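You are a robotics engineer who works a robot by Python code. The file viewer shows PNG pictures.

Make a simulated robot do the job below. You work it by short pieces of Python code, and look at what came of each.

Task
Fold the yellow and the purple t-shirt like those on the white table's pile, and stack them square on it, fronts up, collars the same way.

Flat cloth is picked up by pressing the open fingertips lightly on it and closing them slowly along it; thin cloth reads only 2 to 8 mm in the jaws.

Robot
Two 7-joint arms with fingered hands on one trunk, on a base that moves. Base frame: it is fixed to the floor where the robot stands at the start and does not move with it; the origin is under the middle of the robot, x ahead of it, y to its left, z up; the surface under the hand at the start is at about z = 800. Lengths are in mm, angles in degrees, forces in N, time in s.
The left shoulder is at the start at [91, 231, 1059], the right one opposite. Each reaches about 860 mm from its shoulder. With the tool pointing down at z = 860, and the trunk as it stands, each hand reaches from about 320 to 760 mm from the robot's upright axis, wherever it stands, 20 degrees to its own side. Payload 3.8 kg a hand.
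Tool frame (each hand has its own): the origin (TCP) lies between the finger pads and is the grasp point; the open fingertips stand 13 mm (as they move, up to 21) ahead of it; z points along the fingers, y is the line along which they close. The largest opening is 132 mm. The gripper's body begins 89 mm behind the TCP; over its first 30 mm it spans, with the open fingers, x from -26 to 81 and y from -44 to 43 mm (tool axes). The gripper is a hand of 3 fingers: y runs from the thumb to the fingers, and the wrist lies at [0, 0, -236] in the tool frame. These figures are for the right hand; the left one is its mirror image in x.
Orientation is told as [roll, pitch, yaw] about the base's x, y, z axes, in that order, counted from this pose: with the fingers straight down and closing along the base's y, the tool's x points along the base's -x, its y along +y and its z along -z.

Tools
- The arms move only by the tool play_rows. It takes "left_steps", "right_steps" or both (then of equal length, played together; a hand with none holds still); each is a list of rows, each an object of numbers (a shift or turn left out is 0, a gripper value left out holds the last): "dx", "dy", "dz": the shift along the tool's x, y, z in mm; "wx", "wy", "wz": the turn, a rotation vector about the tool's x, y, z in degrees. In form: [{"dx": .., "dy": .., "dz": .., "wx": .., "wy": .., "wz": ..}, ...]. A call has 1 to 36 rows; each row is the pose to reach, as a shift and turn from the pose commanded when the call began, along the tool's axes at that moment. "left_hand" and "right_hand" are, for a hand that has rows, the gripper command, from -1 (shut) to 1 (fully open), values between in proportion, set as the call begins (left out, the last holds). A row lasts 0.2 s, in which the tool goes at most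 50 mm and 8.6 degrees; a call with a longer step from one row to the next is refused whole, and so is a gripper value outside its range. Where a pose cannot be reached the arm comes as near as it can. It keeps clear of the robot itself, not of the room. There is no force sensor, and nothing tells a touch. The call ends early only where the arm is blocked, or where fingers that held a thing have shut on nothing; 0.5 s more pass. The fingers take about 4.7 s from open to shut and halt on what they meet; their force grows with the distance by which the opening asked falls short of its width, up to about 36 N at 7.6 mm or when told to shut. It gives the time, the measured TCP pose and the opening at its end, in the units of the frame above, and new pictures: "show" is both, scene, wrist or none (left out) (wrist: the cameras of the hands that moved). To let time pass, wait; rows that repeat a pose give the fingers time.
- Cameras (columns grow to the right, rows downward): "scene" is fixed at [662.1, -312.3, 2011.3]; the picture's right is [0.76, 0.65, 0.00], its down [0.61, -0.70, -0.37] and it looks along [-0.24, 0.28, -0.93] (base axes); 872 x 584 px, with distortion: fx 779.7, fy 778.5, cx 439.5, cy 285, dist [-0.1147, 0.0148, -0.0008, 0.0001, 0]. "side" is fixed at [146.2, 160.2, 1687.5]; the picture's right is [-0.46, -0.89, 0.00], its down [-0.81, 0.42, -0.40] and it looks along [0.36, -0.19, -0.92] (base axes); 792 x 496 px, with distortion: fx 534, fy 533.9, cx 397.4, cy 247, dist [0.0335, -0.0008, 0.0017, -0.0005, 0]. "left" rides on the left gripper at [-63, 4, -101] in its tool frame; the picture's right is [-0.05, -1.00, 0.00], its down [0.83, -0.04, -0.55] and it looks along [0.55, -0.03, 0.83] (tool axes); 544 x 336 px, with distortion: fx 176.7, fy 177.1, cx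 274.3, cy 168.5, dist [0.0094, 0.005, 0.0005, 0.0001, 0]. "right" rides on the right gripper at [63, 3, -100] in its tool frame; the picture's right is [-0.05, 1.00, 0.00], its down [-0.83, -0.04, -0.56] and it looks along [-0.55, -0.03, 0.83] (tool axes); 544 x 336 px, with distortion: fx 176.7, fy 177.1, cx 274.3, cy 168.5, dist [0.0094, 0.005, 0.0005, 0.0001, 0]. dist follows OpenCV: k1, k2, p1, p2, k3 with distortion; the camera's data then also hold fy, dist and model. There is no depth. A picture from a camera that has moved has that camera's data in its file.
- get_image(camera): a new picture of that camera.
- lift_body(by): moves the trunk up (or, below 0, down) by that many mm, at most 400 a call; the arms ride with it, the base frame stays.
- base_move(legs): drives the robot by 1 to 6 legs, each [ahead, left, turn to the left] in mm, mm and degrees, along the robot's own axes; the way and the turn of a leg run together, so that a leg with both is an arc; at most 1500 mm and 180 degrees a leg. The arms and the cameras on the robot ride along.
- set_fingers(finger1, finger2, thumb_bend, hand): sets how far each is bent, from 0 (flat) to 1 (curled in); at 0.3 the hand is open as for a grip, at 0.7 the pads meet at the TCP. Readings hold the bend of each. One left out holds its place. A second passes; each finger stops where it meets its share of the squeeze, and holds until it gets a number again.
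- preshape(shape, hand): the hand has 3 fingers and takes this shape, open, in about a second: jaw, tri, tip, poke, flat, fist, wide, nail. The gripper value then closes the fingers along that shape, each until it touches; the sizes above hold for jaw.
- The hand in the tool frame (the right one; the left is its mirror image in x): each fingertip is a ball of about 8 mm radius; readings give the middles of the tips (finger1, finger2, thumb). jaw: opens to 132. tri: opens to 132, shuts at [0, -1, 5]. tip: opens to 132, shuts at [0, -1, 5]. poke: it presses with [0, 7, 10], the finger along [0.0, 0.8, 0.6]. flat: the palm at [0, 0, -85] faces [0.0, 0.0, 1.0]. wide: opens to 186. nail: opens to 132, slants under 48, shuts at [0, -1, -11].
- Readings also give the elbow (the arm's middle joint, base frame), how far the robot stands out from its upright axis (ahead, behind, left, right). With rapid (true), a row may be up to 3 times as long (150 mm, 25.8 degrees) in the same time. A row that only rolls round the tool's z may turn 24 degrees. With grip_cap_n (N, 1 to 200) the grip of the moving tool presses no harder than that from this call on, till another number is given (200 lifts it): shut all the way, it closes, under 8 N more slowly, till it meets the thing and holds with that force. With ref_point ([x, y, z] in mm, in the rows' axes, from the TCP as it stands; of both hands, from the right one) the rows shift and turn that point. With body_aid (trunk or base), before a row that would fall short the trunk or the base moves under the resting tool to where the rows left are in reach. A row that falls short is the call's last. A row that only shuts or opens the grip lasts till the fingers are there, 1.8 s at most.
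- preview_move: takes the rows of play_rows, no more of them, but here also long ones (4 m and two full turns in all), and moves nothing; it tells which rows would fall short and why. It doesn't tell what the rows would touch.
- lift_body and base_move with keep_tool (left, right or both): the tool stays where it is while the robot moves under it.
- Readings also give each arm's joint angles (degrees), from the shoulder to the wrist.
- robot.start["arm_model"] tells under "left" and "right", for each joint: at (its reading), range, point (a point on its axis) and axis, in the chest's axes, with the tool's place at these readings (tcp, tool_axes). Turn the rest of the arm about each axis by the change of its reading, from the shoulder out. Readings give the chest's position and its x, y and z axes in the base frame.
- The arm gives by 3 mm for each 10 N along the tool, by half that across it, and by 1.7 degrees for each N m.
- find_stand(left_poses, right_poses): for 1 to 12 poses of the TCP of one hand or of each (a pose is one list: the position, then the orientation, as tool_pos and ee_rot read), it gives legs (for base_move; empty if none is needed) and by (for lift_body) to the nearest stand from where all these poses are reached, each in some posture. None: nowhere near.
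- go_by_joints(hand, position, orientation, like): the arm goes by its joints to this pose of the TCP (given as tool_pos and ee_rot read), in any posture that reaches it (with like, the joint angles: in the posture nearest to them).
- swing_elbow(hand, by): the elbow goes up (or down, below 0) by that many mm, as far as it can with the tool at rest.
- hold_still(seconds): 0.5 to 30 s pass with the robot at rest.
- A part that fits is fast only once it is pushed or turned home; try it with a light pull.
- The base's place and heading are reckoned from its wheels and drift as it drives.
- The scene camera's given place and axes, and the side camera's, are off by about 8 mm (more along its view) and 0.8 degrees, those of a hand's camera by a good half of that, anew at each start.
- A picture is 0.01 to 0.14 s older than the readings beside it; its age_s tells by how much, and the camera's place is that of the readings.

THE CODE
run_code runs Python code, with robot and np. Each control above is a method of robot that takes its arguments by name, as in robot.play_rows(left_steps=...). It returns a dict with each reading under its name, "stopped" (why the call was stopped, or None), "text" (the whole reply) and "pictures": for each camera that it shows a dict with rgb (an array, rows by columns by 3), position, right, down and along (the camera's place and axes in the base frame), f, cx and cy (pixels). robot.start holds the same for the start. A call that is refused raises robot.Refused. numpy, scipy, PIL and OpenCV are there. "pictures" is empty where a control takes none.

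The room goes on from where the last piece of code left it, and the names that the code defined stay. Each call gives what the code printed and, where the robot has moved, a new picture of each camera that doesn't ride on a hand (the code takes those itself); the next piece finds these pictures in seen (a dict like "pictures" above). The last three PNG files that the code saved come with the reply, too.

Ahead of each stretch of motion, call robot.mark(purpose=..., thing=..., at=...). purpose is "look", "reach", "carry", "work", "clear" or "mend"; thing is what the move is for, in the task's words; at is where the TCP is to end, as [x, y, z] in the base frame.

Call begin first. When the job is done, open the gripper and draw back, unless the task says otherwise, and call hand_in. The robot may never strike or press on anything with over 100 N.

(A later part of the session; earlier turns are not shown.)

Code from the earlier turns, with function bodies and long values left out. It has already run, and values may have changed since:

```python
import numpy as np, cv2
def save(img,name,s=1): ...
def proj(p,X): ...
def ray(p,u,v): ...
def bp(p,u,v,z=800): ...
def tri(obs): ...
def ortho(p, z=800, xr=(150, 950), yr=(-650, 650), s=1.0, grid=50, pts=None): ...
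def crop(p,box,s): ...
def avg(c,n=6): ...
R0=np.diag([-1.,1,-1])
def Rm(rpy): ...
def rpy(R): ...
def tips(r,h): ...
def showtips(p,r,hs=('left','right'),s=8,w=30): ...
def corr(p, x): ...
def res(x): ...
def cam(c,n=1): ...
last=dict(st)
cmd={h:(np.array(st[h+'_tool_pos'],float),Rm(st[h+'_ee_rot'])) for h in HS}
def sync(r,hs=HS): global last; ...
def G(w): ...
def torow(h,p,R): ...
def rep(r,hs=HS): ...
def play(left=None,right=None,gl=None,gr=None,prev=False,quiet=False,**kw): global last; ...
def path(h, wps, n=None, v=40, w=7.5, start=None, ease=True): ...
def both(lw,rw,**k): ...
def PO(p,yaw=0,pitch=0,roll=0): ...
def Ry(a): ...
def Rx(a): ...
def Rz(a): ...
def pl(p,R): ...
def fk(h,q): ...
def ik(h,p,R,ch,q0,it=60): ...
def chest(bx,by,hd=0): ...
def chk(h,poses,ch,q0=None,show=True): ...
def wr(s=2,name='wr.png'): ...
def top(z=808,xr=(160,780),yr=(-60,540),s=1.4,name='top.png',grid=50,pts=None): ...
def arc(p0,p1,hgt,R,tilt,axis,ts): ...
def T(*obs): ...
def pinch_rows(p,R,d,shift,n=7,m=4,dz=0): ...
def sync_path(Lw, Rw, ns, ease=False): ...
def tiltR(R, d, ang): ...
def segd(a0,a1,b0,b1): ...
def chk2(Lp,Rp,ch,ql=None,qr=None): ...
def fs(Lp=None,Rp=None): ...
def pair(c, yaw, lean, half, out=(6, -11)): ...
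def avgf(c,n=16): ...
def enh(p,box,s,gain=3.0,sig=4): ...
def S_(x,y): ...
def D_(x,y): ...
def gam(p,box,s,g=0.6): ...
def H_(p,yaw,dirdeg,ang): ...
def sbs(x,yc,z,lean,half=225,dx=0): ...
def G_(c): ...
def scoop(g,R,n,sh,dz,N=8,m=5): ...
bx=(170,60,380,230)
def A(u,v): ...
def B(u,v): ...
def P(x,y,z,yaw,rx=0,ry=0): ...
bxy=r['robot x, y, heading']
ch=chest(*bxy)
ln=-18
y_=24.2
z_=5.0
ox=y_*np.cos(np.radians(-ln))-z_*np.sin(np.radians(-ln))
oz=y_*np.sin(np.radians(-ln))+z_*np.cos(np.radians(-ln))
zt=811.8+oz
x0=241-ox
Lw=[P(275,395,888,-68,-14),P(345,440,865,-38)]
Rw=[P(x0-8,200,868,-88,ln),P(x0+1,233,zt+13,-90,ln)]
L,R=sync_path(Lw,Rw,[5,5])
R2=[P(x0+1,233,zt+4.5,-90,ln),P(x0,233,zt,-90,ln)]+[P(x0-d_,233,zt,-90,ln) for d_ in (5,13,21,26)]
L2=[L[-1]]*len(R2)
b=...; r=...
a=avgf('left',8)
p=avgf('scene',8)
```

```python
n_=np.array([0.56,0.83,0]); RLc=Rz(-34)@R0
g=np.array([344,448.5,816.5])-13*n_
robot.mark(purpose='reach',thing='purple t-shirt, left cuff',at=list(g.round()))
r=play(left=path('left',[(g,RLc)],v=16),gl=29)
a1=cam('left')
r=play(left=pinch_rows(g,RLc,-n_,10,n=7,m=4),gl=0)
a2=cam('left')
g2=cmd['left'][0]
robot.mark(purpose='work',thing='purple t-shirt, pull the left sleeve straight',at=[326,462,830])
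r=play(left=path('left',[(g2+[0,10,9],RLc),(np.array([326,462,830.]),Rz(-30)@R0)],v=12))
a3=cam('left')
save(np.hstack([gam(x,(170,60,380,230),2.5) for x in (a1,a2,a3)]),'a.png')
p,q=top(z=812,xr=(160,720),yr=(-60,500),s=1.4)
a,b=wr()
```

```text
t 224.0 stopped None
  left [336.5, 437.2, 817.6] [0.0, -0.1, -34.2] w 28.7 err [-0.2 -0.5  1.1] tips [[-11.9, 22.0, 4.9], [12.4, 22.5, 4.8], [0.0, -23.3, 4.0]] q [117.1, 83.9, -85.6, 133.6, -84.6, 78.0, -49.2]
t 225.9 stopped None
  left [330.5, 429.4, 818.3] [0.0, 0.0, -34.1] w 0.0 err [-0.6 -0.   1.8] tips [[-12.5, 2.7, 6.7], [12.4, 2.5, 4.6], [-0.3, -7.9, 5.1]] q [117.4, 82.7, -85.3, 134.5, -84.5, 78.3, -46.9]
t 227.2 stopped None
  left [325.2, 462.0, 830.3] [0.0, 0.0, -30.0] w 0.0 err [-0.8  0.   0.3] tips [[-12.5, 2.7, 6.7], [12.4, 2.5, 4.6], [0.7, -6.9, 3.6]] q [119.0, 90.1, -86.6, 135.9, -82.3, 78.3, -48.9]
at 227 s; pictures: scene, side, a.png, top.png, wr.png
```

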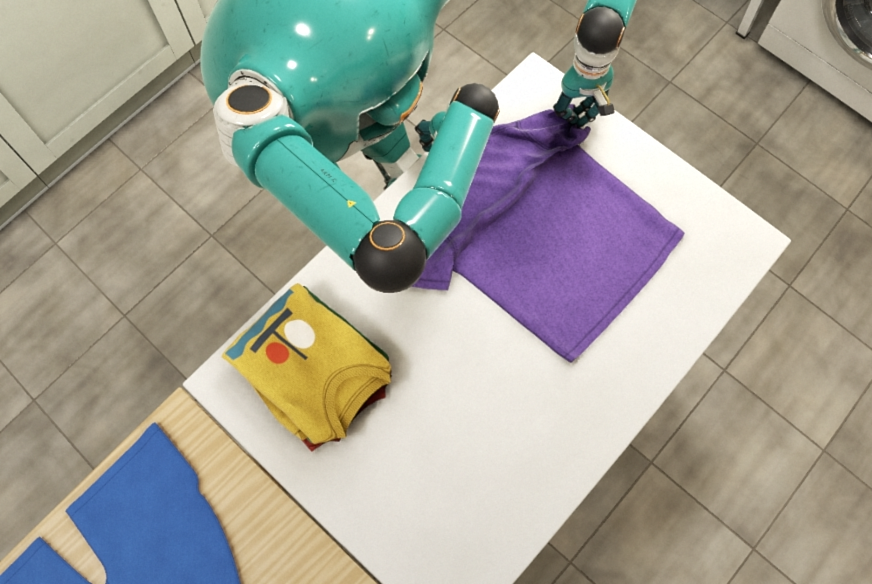

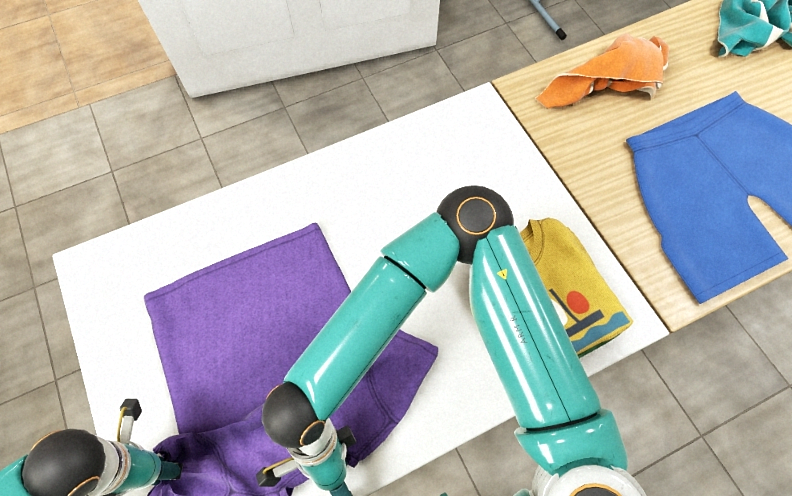

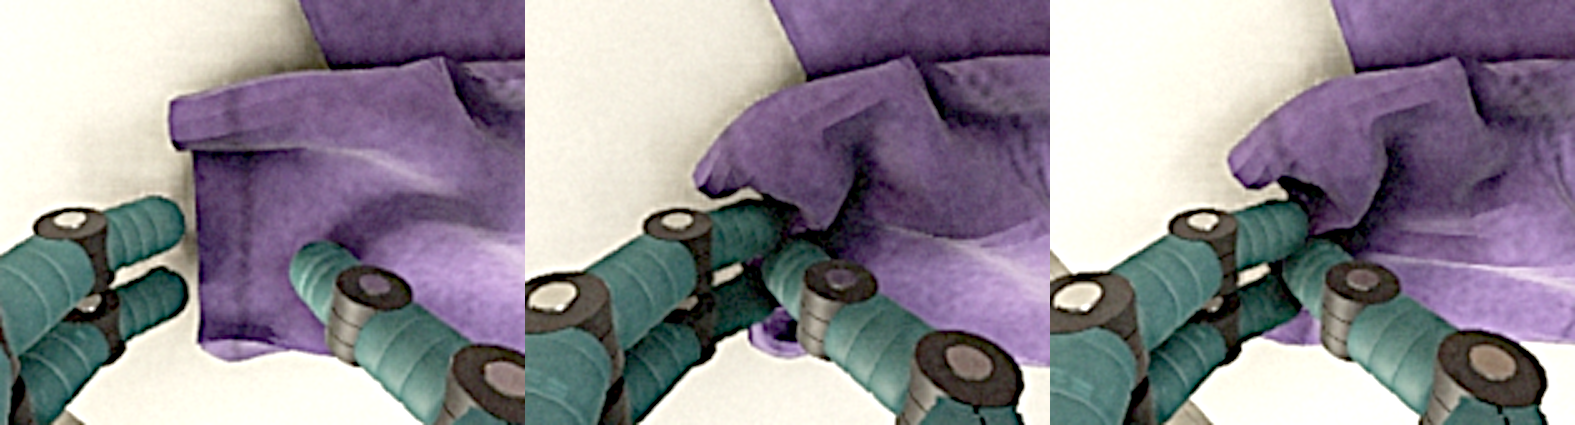

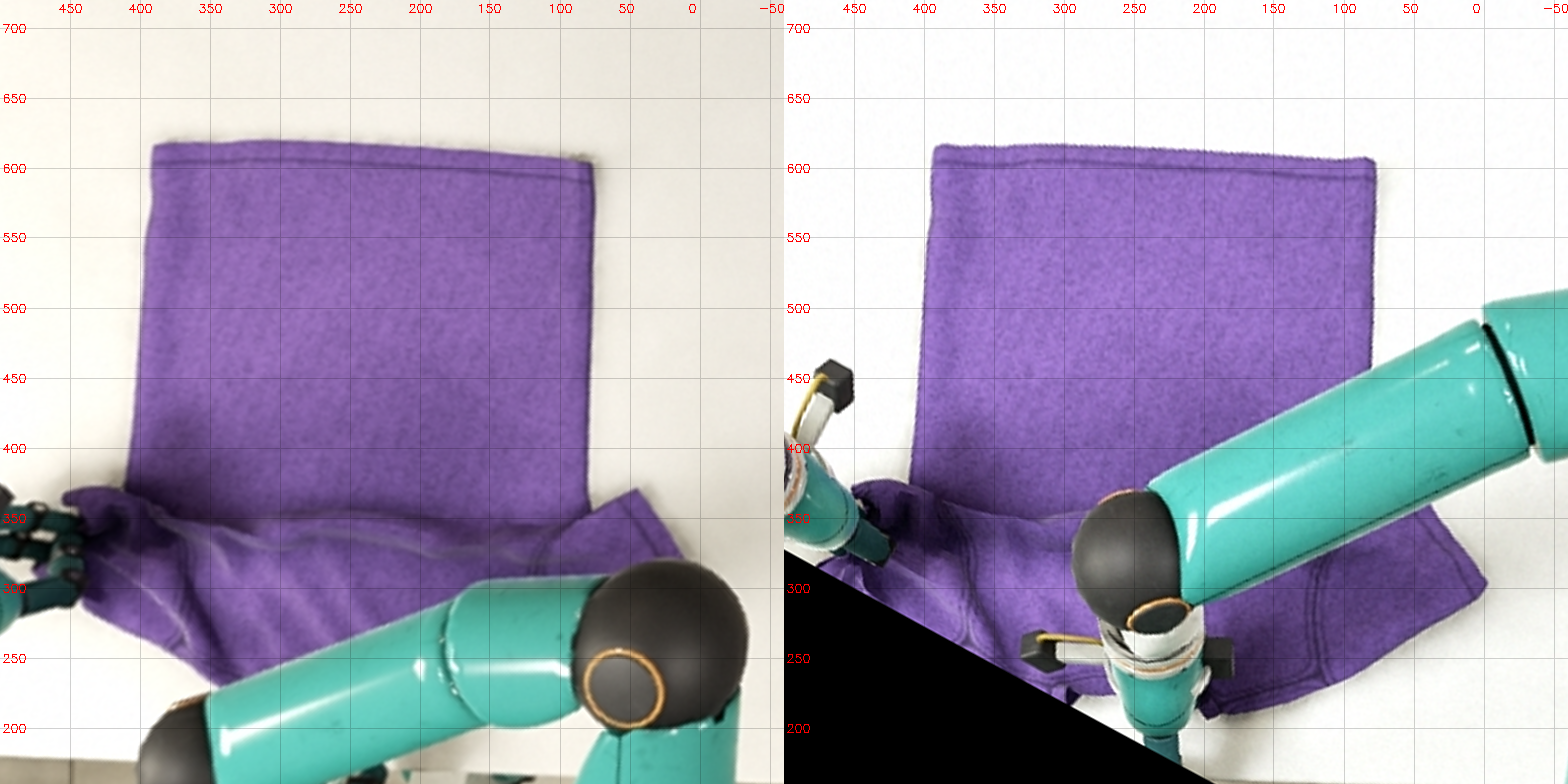

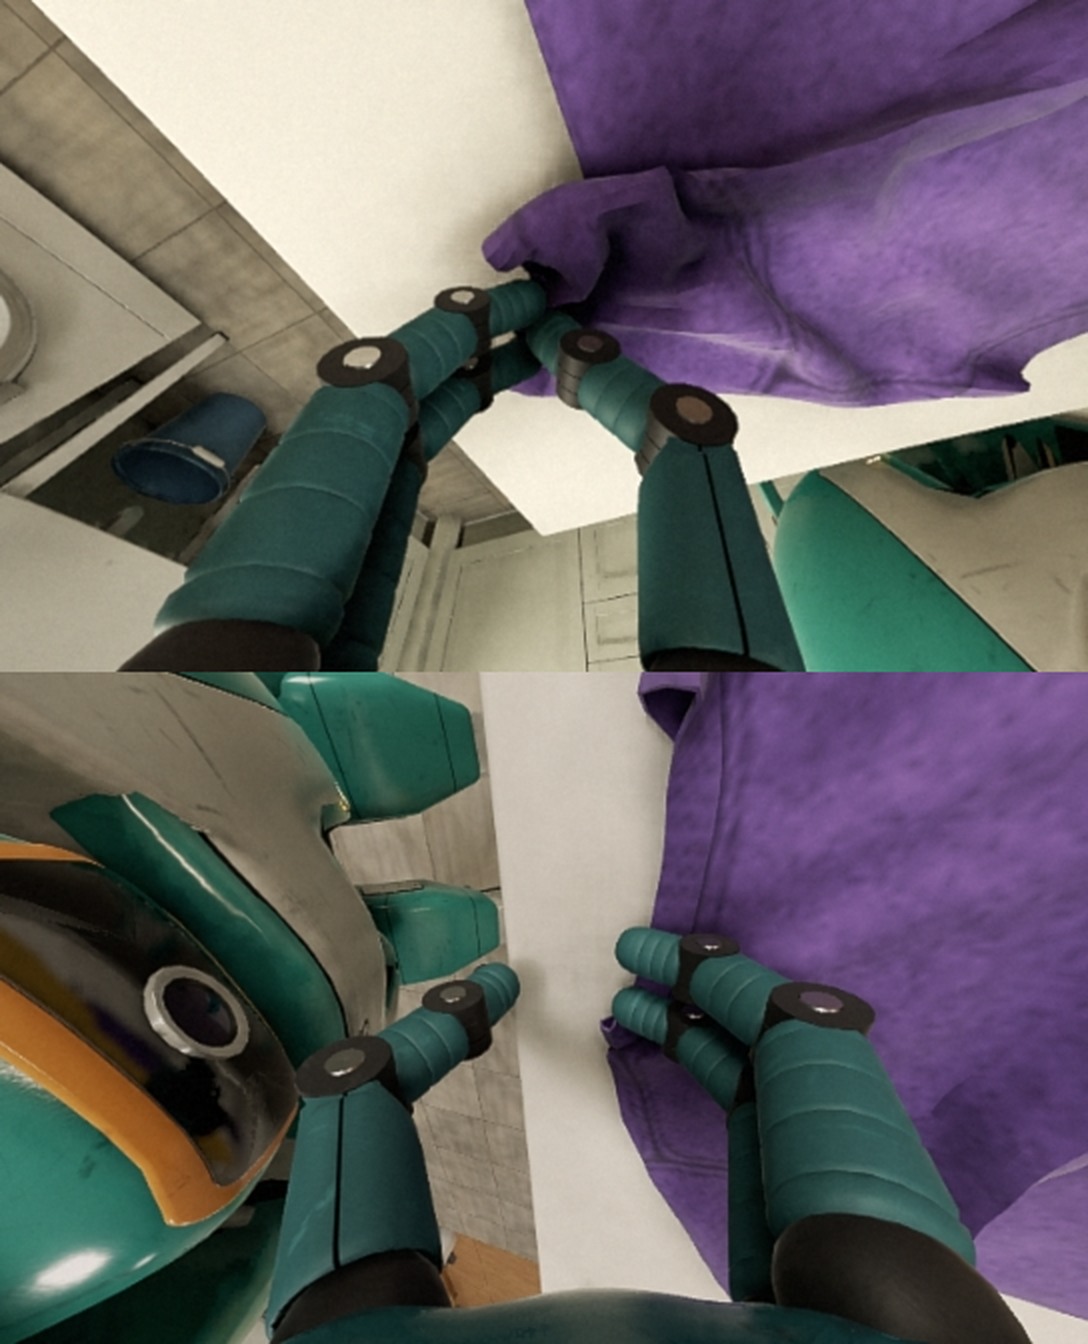

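```python
b=avgf('right',8); a=avgf('left',8); p,q=avgf('scene',8),avgf('side',8)
save(np.hstack([ortho(G_(b),810,(170,400),(100,340),3.2,20),ortho(G_(a),812,(170,400),(260,500),3.2,20)]),'a.png')
save(np.hstack([gam(b,(272,0,544,300),3)]),'b.png')
print(tips(last,'right'))
```

```text
[[214.4 244.1 812.2]
 [214.4 221.3 811.7]
 [168.4 233.4 828.8]]
at 227 s; pictures: a.png, b.png
```

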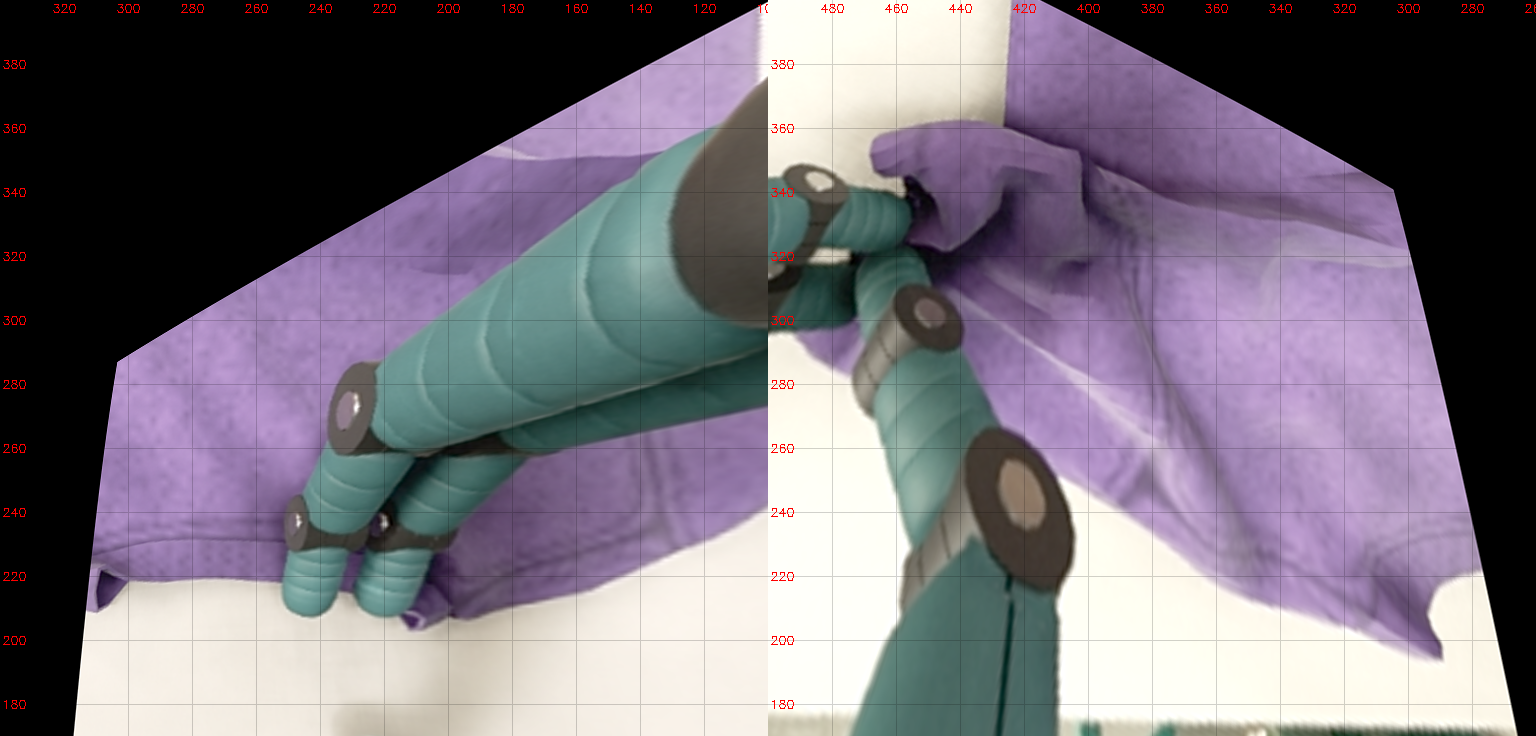

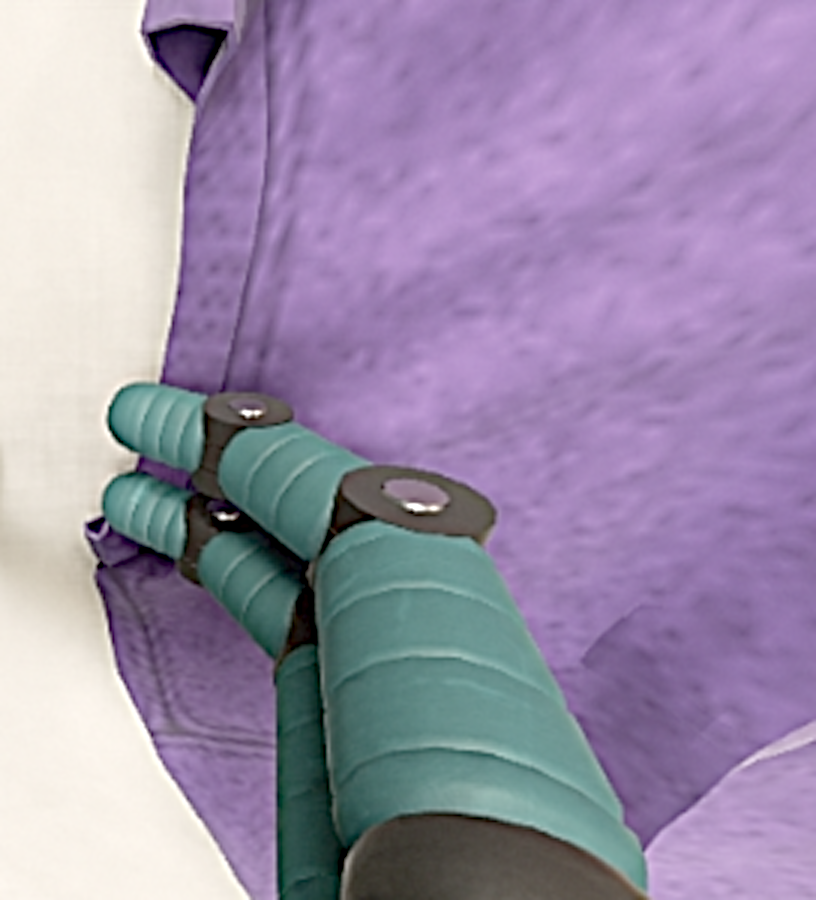

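```python
robot.mark(purpose='work',thing='purple t-shirt, smooth the back',at=[196,257,818])
rows=[P(198,238,838,-90,ln),P(214,251,842,-90,ln),P(222,257,834,-90,ln),P(222,257,824,-90,ln),P(222,257,818,-90,ln)]
r=play(right=rows)
b1=cam('right'); save(gam(b1,(200,0,544,300),3),'a.png')
```

```text
t 228.8 stopped None
  right [222.4, 257.5, 821.0] [-17.6, 0.1, -90.0] w 33.1 err [0.4 0.5 3. ] tips [[11.9, 23.6, 3.8], [-11.3, 21.9, 4.1], [0.3, -24.7, 3.1]] q [126.3, 37.2, -85.5, 118.7, 112.7, -73.5, 103.7]
at 229 s; pictures: scene, side, a.png
```

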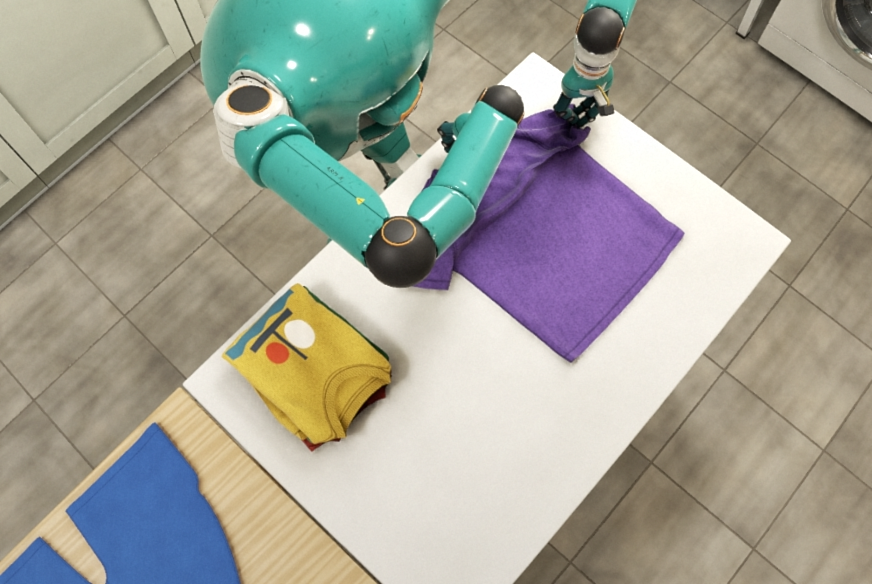

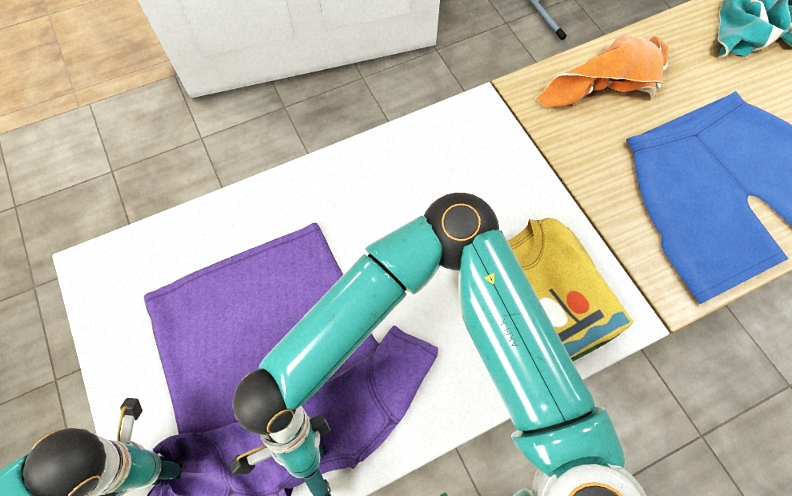

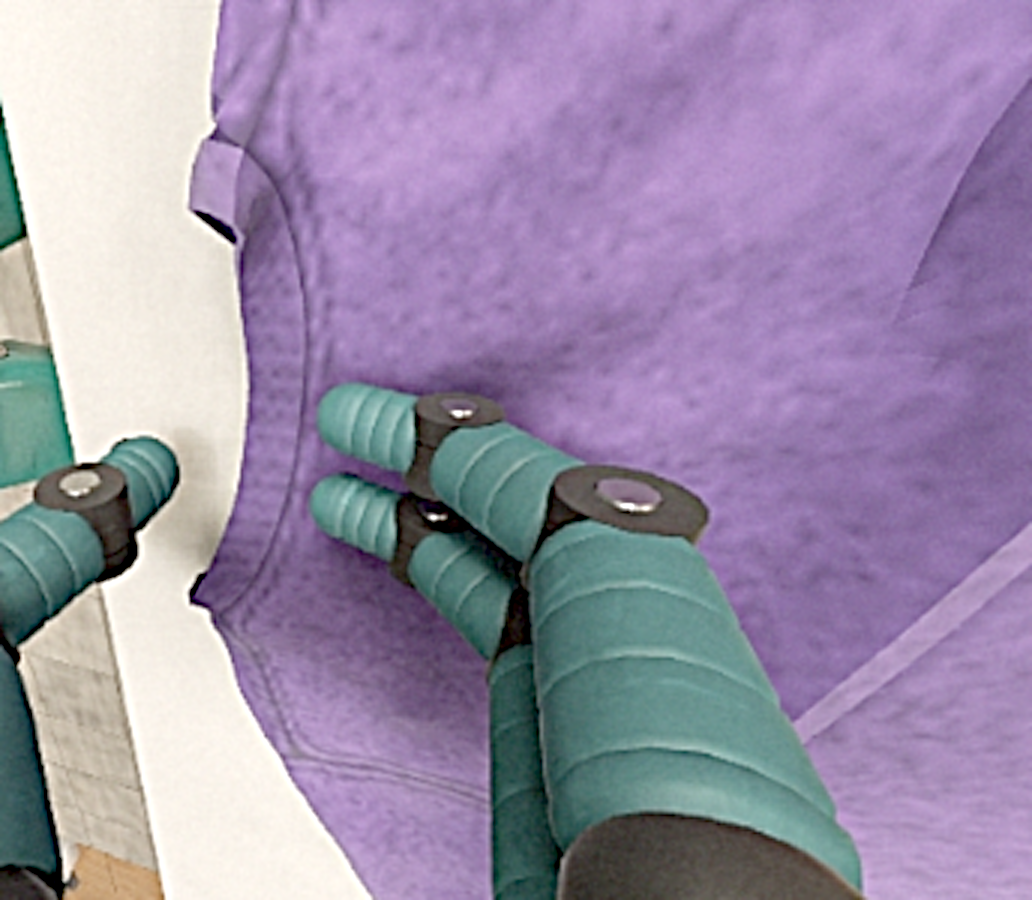

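```python
rows=[P(219,257,819.5,-90,ln),P(213,257,820,-90,ln),P(206,257,820,-90,ln),P(200,257,820,-90,ln)]
r=play(right=rows)
p,q=top(z=812,xr=(160,720),yr=(-60,500),s=1.4)
a,b=wr()
```

```text
t 230.1 stopped None
  right [200.9, 257.6, 822.8] [-17.4, 0.1, -90.1] w 31.6 err [0.9 0.6 2.8] tips [[12.7, 24.8, 6.0], [-12.4, 24.5, 5.7], [0.3, -24.7, 3.1]] q [127.4, 36.3, -85.8, 122.0, 112.3, -71.4, 107.9]
at 230 s; pictures: scene, side, top.png, wr.png
```

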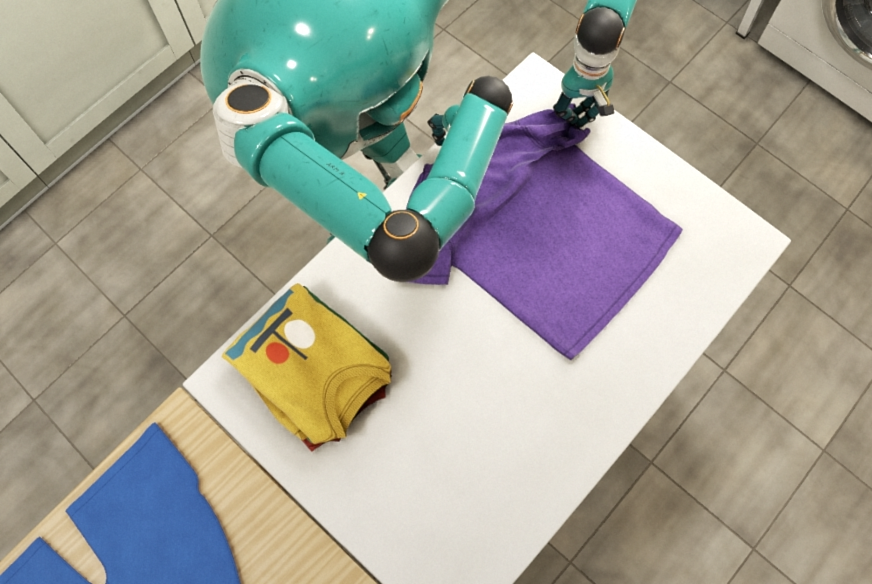

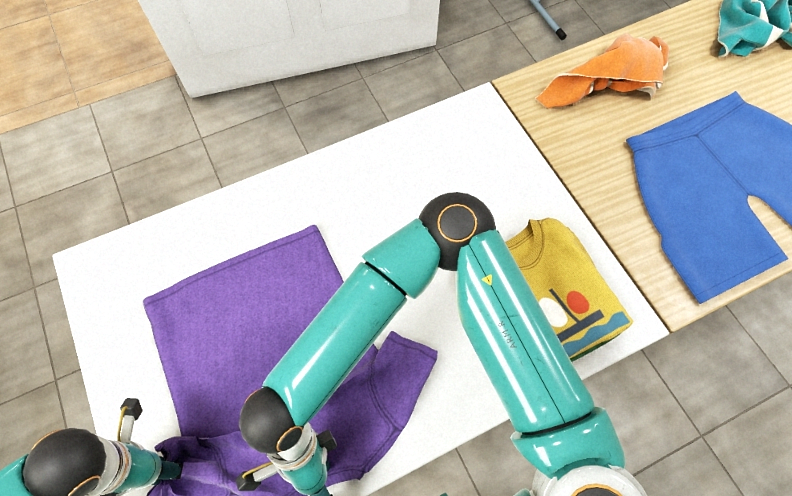

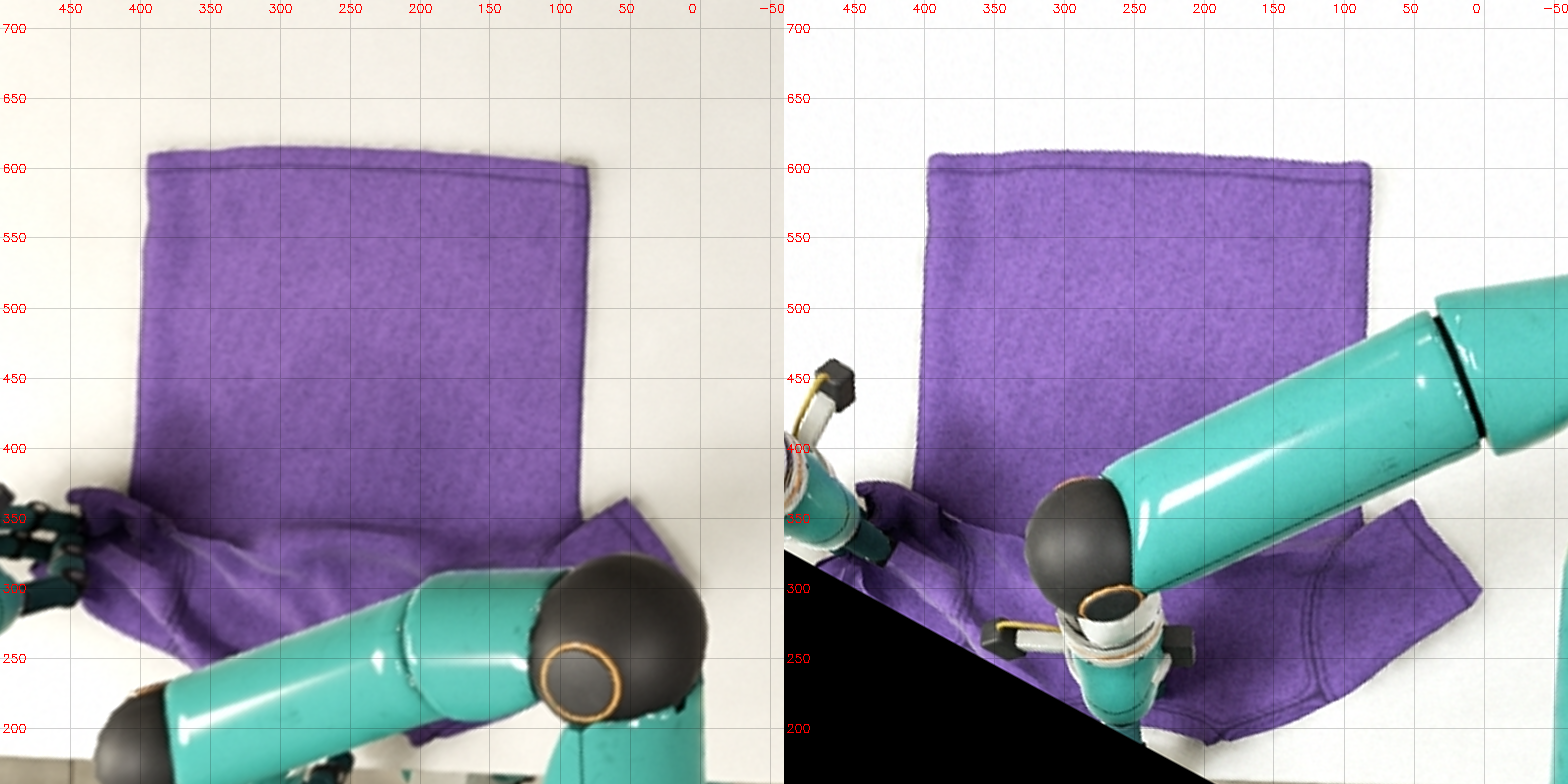

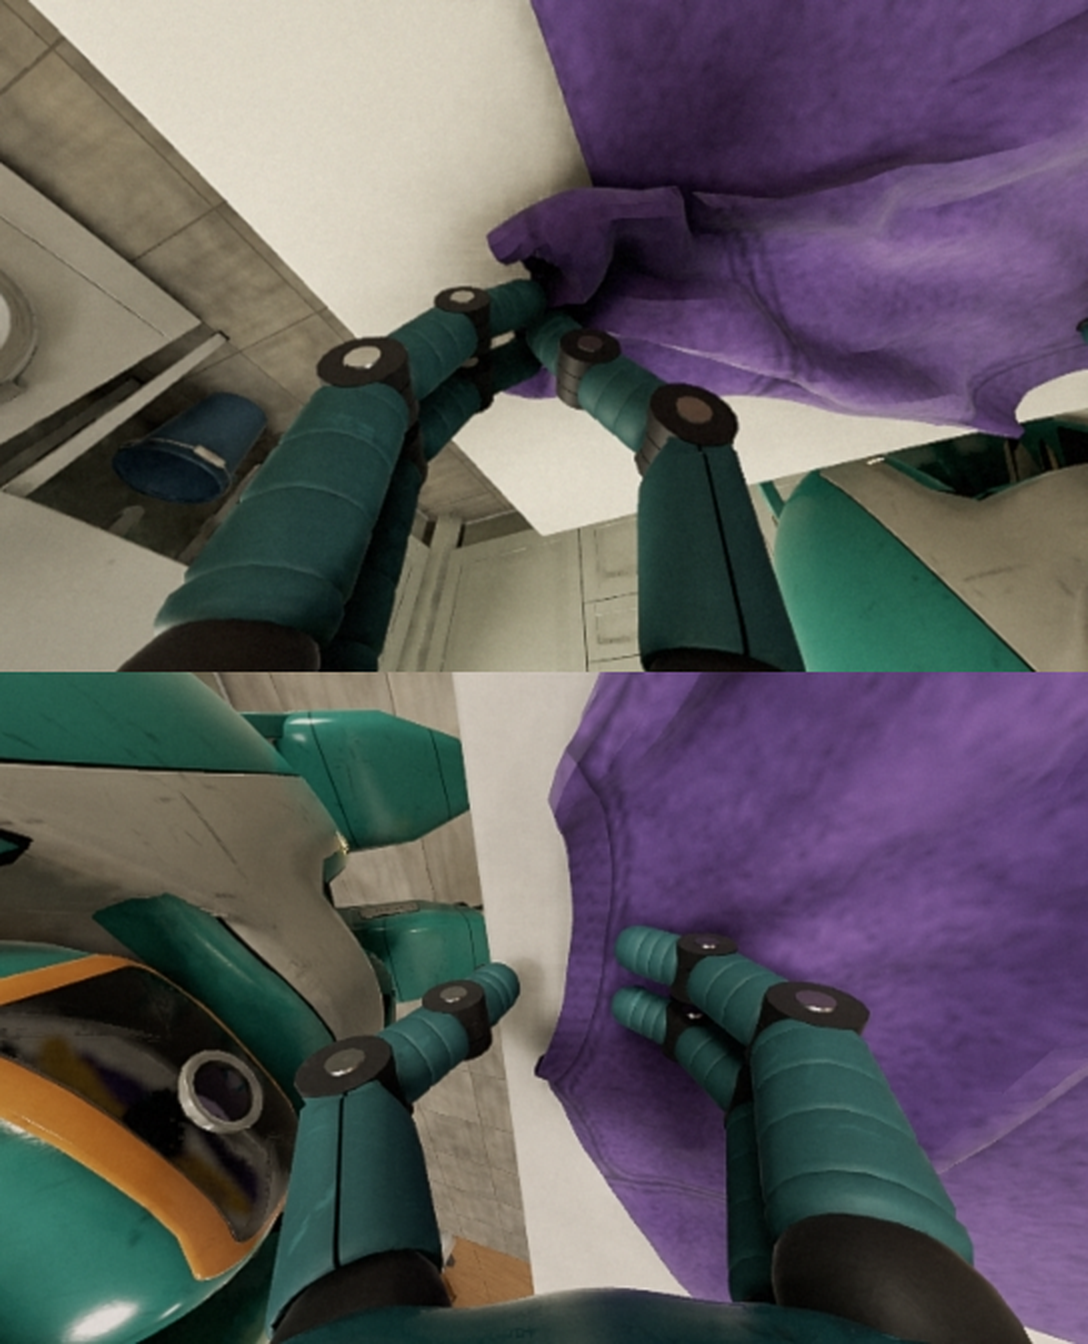

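```python
RH=Rz(6)@Ry(-24)@R0
gH=np.array([583,396,822.])
chk2([cmd['left']]*2,[(gH+[-8,0,45],RH),(gH,RH)],ch)
Rw=[P(203,257,845,-90,ln),P(300,262,905,-60,-8,-4),P(470,340,910,-20,0,-15),(gH+[-10,0,45],RH)]
rows=path('right',Rw,v=42)
print(len(rows)); r=play(right=rows+[(gH,RH)],prev=True)
```

```text
[326. 462. 830.] [575. 396. 867.] e 0 0 d 172 [119.  90. -86. 136. -82.  78. -49.] [132.  10. -87.  48.  84. -74. -27.]
   [326. 462. 830.] [583. 396. 822.] e 0 0 d 177 [119.  90. -86. 136. -82.  78. -49.] [128.   7. -89.  45.  83. -71. -27.]
18
every row is in reach
right fingertips at the last pose, as now bent (base frame): [[571.0, 419.0, 812.0], [593.0, 421.0, 823.0], [587.0, 371.0, 819.0]]
at 230 s; pictures: scene, side
```

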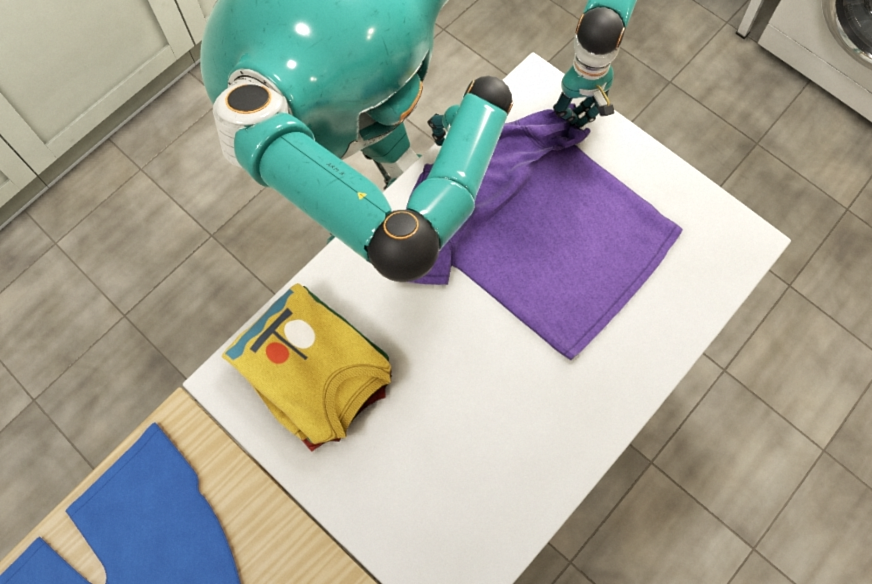

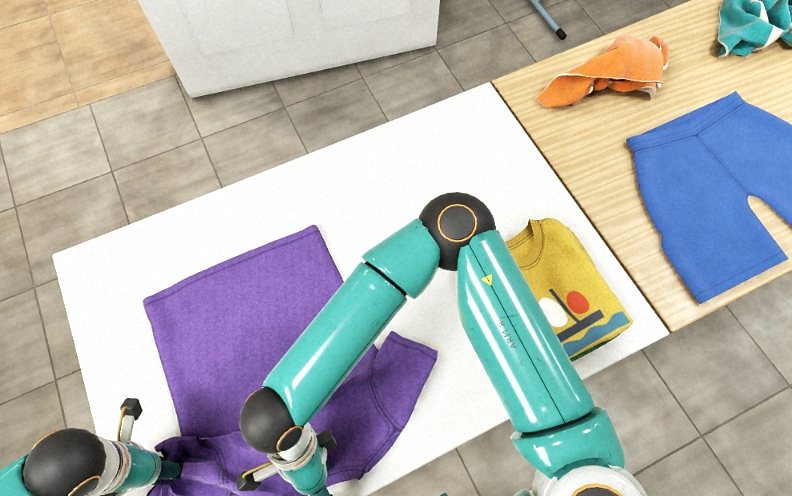

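```python
RH=Rz(2)@Rx(5)@Ry(-19)@R0
gH=np.array([583,396,819.])
chk2([cmd['left']]*2,[(gH+[-8,0,45],RH),(gH,RH)],ch)
Rw=[P(203,257,845,-90,ln),P(300,262,905,-60,-8,-4),P(470,340,905,-20,0,-13),(gH+[-8,0,42],RH)]
rows=path('right',Rw,v=44)
robot.mark(purpose='reach',thing='purple t-shirt, left hem corner',at=list(gH))
r=play(right=rows)
p,q=top(z=812,xr=(160,720),yr=(-60,500),s=1.4)
b=avgf('right',8)
save(np.hstack([ortho(G_(b),808,(500,640),(320,460),5,10),gam(b,(140,0,420,200),3.5)]),'a.png')
```

```text
[326. 462. 830.] [575. 396. 864.] e 0 0 d 194 [119.  90. -86. 136. -82.  78. -49.] [131.  10. -84.  44.  88. -75. -27.]
   [326. 462. 830.] [583. 396. 819.] e 0 0 d 198 [119.  90. -86. 136. -82.  78. -49.] [127.   7. -86.  40.  87. -71. -29.]
t 234.2 stopped None
  right [573.7, 396.0, 861.3] [5.1, -19.1, 0.6] w 32.8 err [-1.3  0.   0.3] tips [[11.9, 23.9, 4.6], [-12.4, 25.3, 6.6], [0.3, -24.7, 3.1]] q [129.7, 9.4, -82.2, 44.0, 85.8, -75.5, -27.4]
at 234 s; pictures: scene, side, top.png, a.png
```

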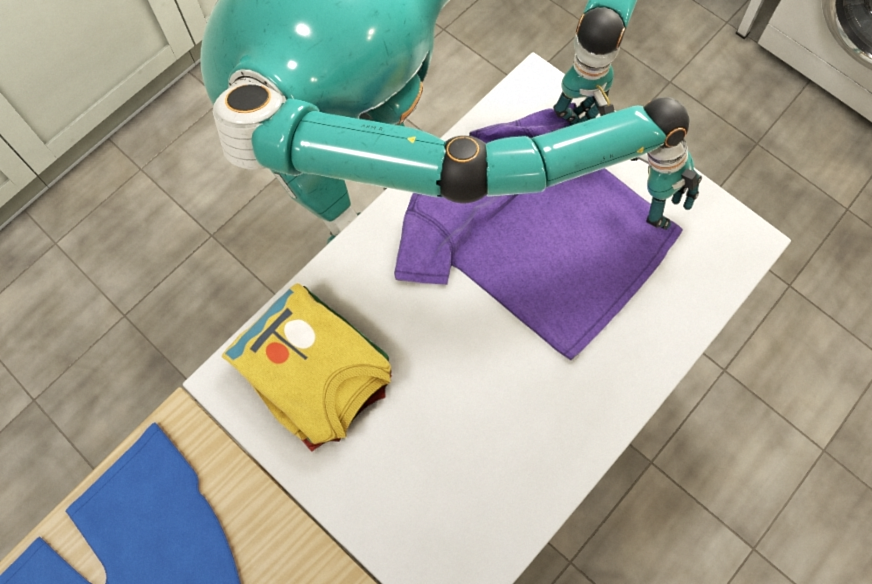

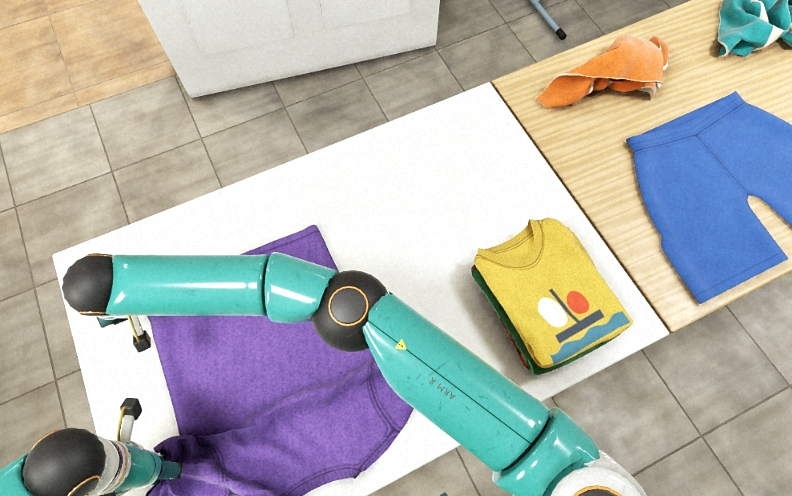

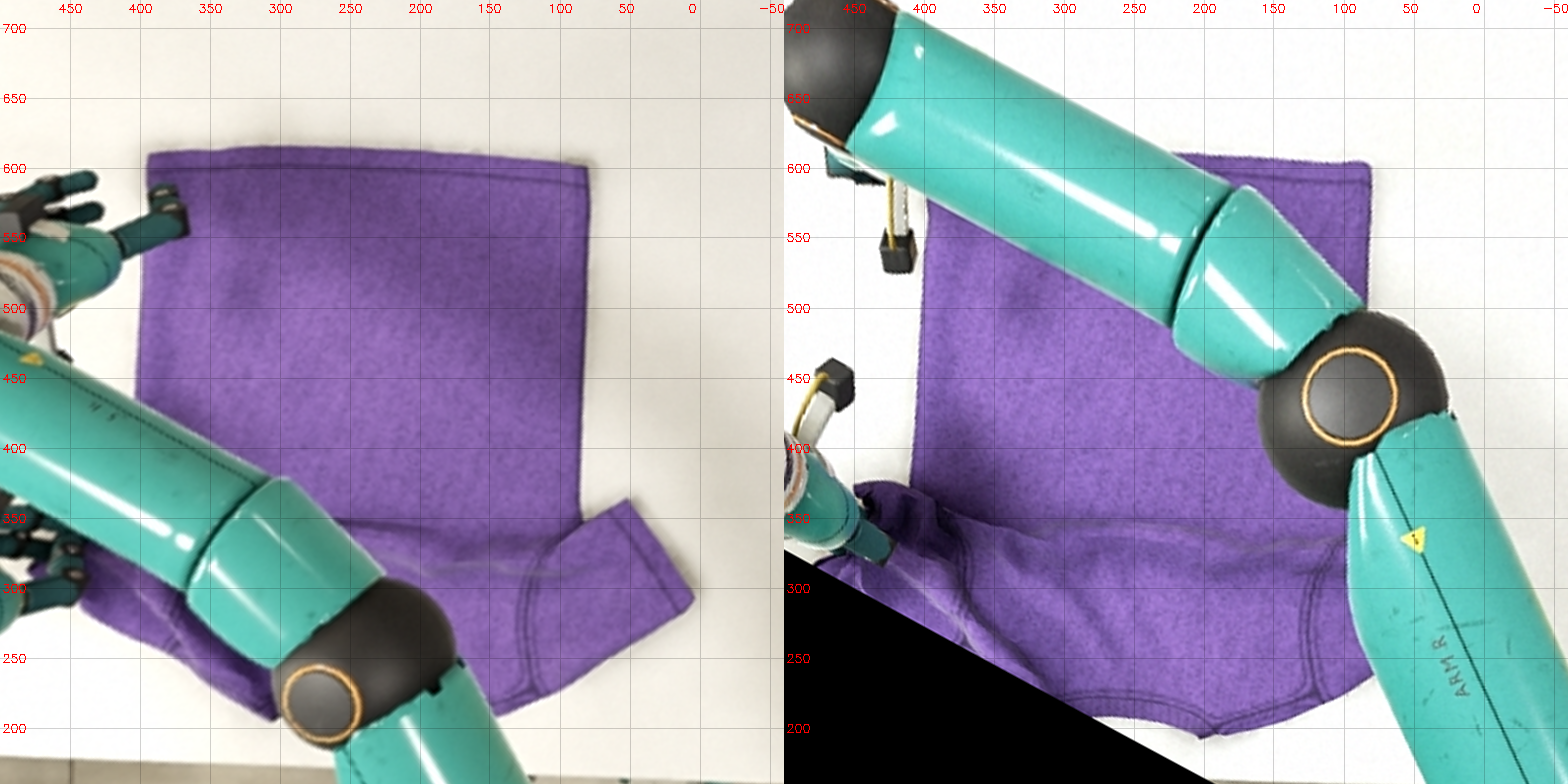

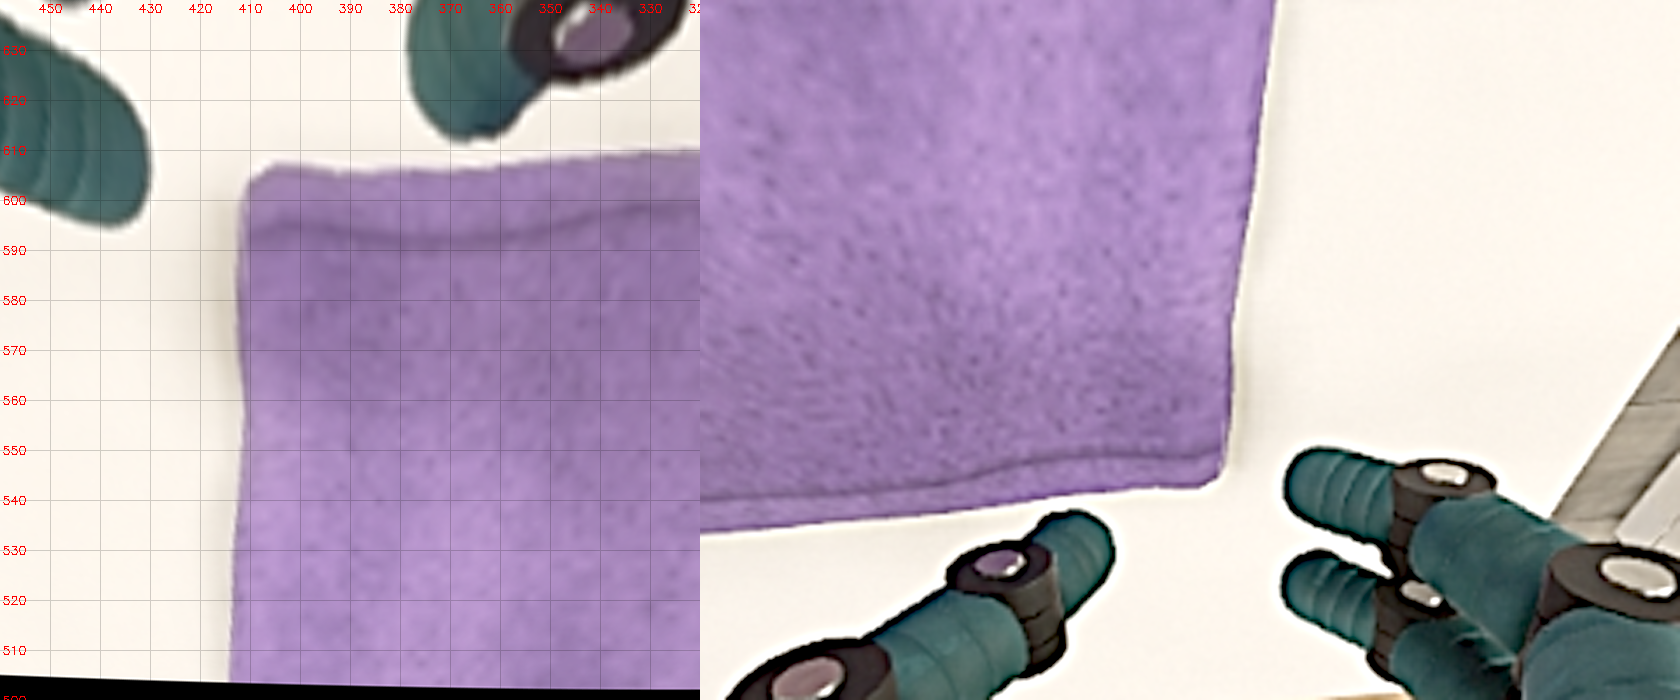

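```python
gH=np.array([581,397,818.])
r=play(right=path('right',[(gH,RH)],v=15),gr=29)
b1=cam('right')
ez=r['right_tool_pos'][2]-gH[2]
if ez<0.6: gH[2]-=1.5
r=play(right=pinch_rows(gH,RH,(0,-1,0),11,n=7,m=4),gr=0)
b2=cam('right')
save(np.hstack([gam(b1,bx,3.5),gam(b2,bx,3.5)]),'a.png')
```

```text
t 235.6 stopped None
  right [579.9, 396.6, 819.7] [5.1, -19.2, 0.5] w 28.4 err [-1.1 -0.4  1.7] tips [[11.6, 23.0, 4.9], [-11.7, 23.4, 5.3], [0.4, -23.0, 4.4]] q [125.8, 7.0, -83.0, 41.0, 83.3, -72.2, -28.1]
t 237.5 stopped None
  right [579.5, 387.3, 820.9] [5.7, -18.9, 0.3] w 0.0 err [-1.5  1.3  2.9] tips [[12.7, 7.0, 7.0], [-12.8, 2.4, 5.2], [0.9, -4.2, 5.6]] q [125.3, 10.0, -82.7, 45.3, 83.1, -72.2, -26.7]
at 238 s; pictures: scene, side, a.png
```

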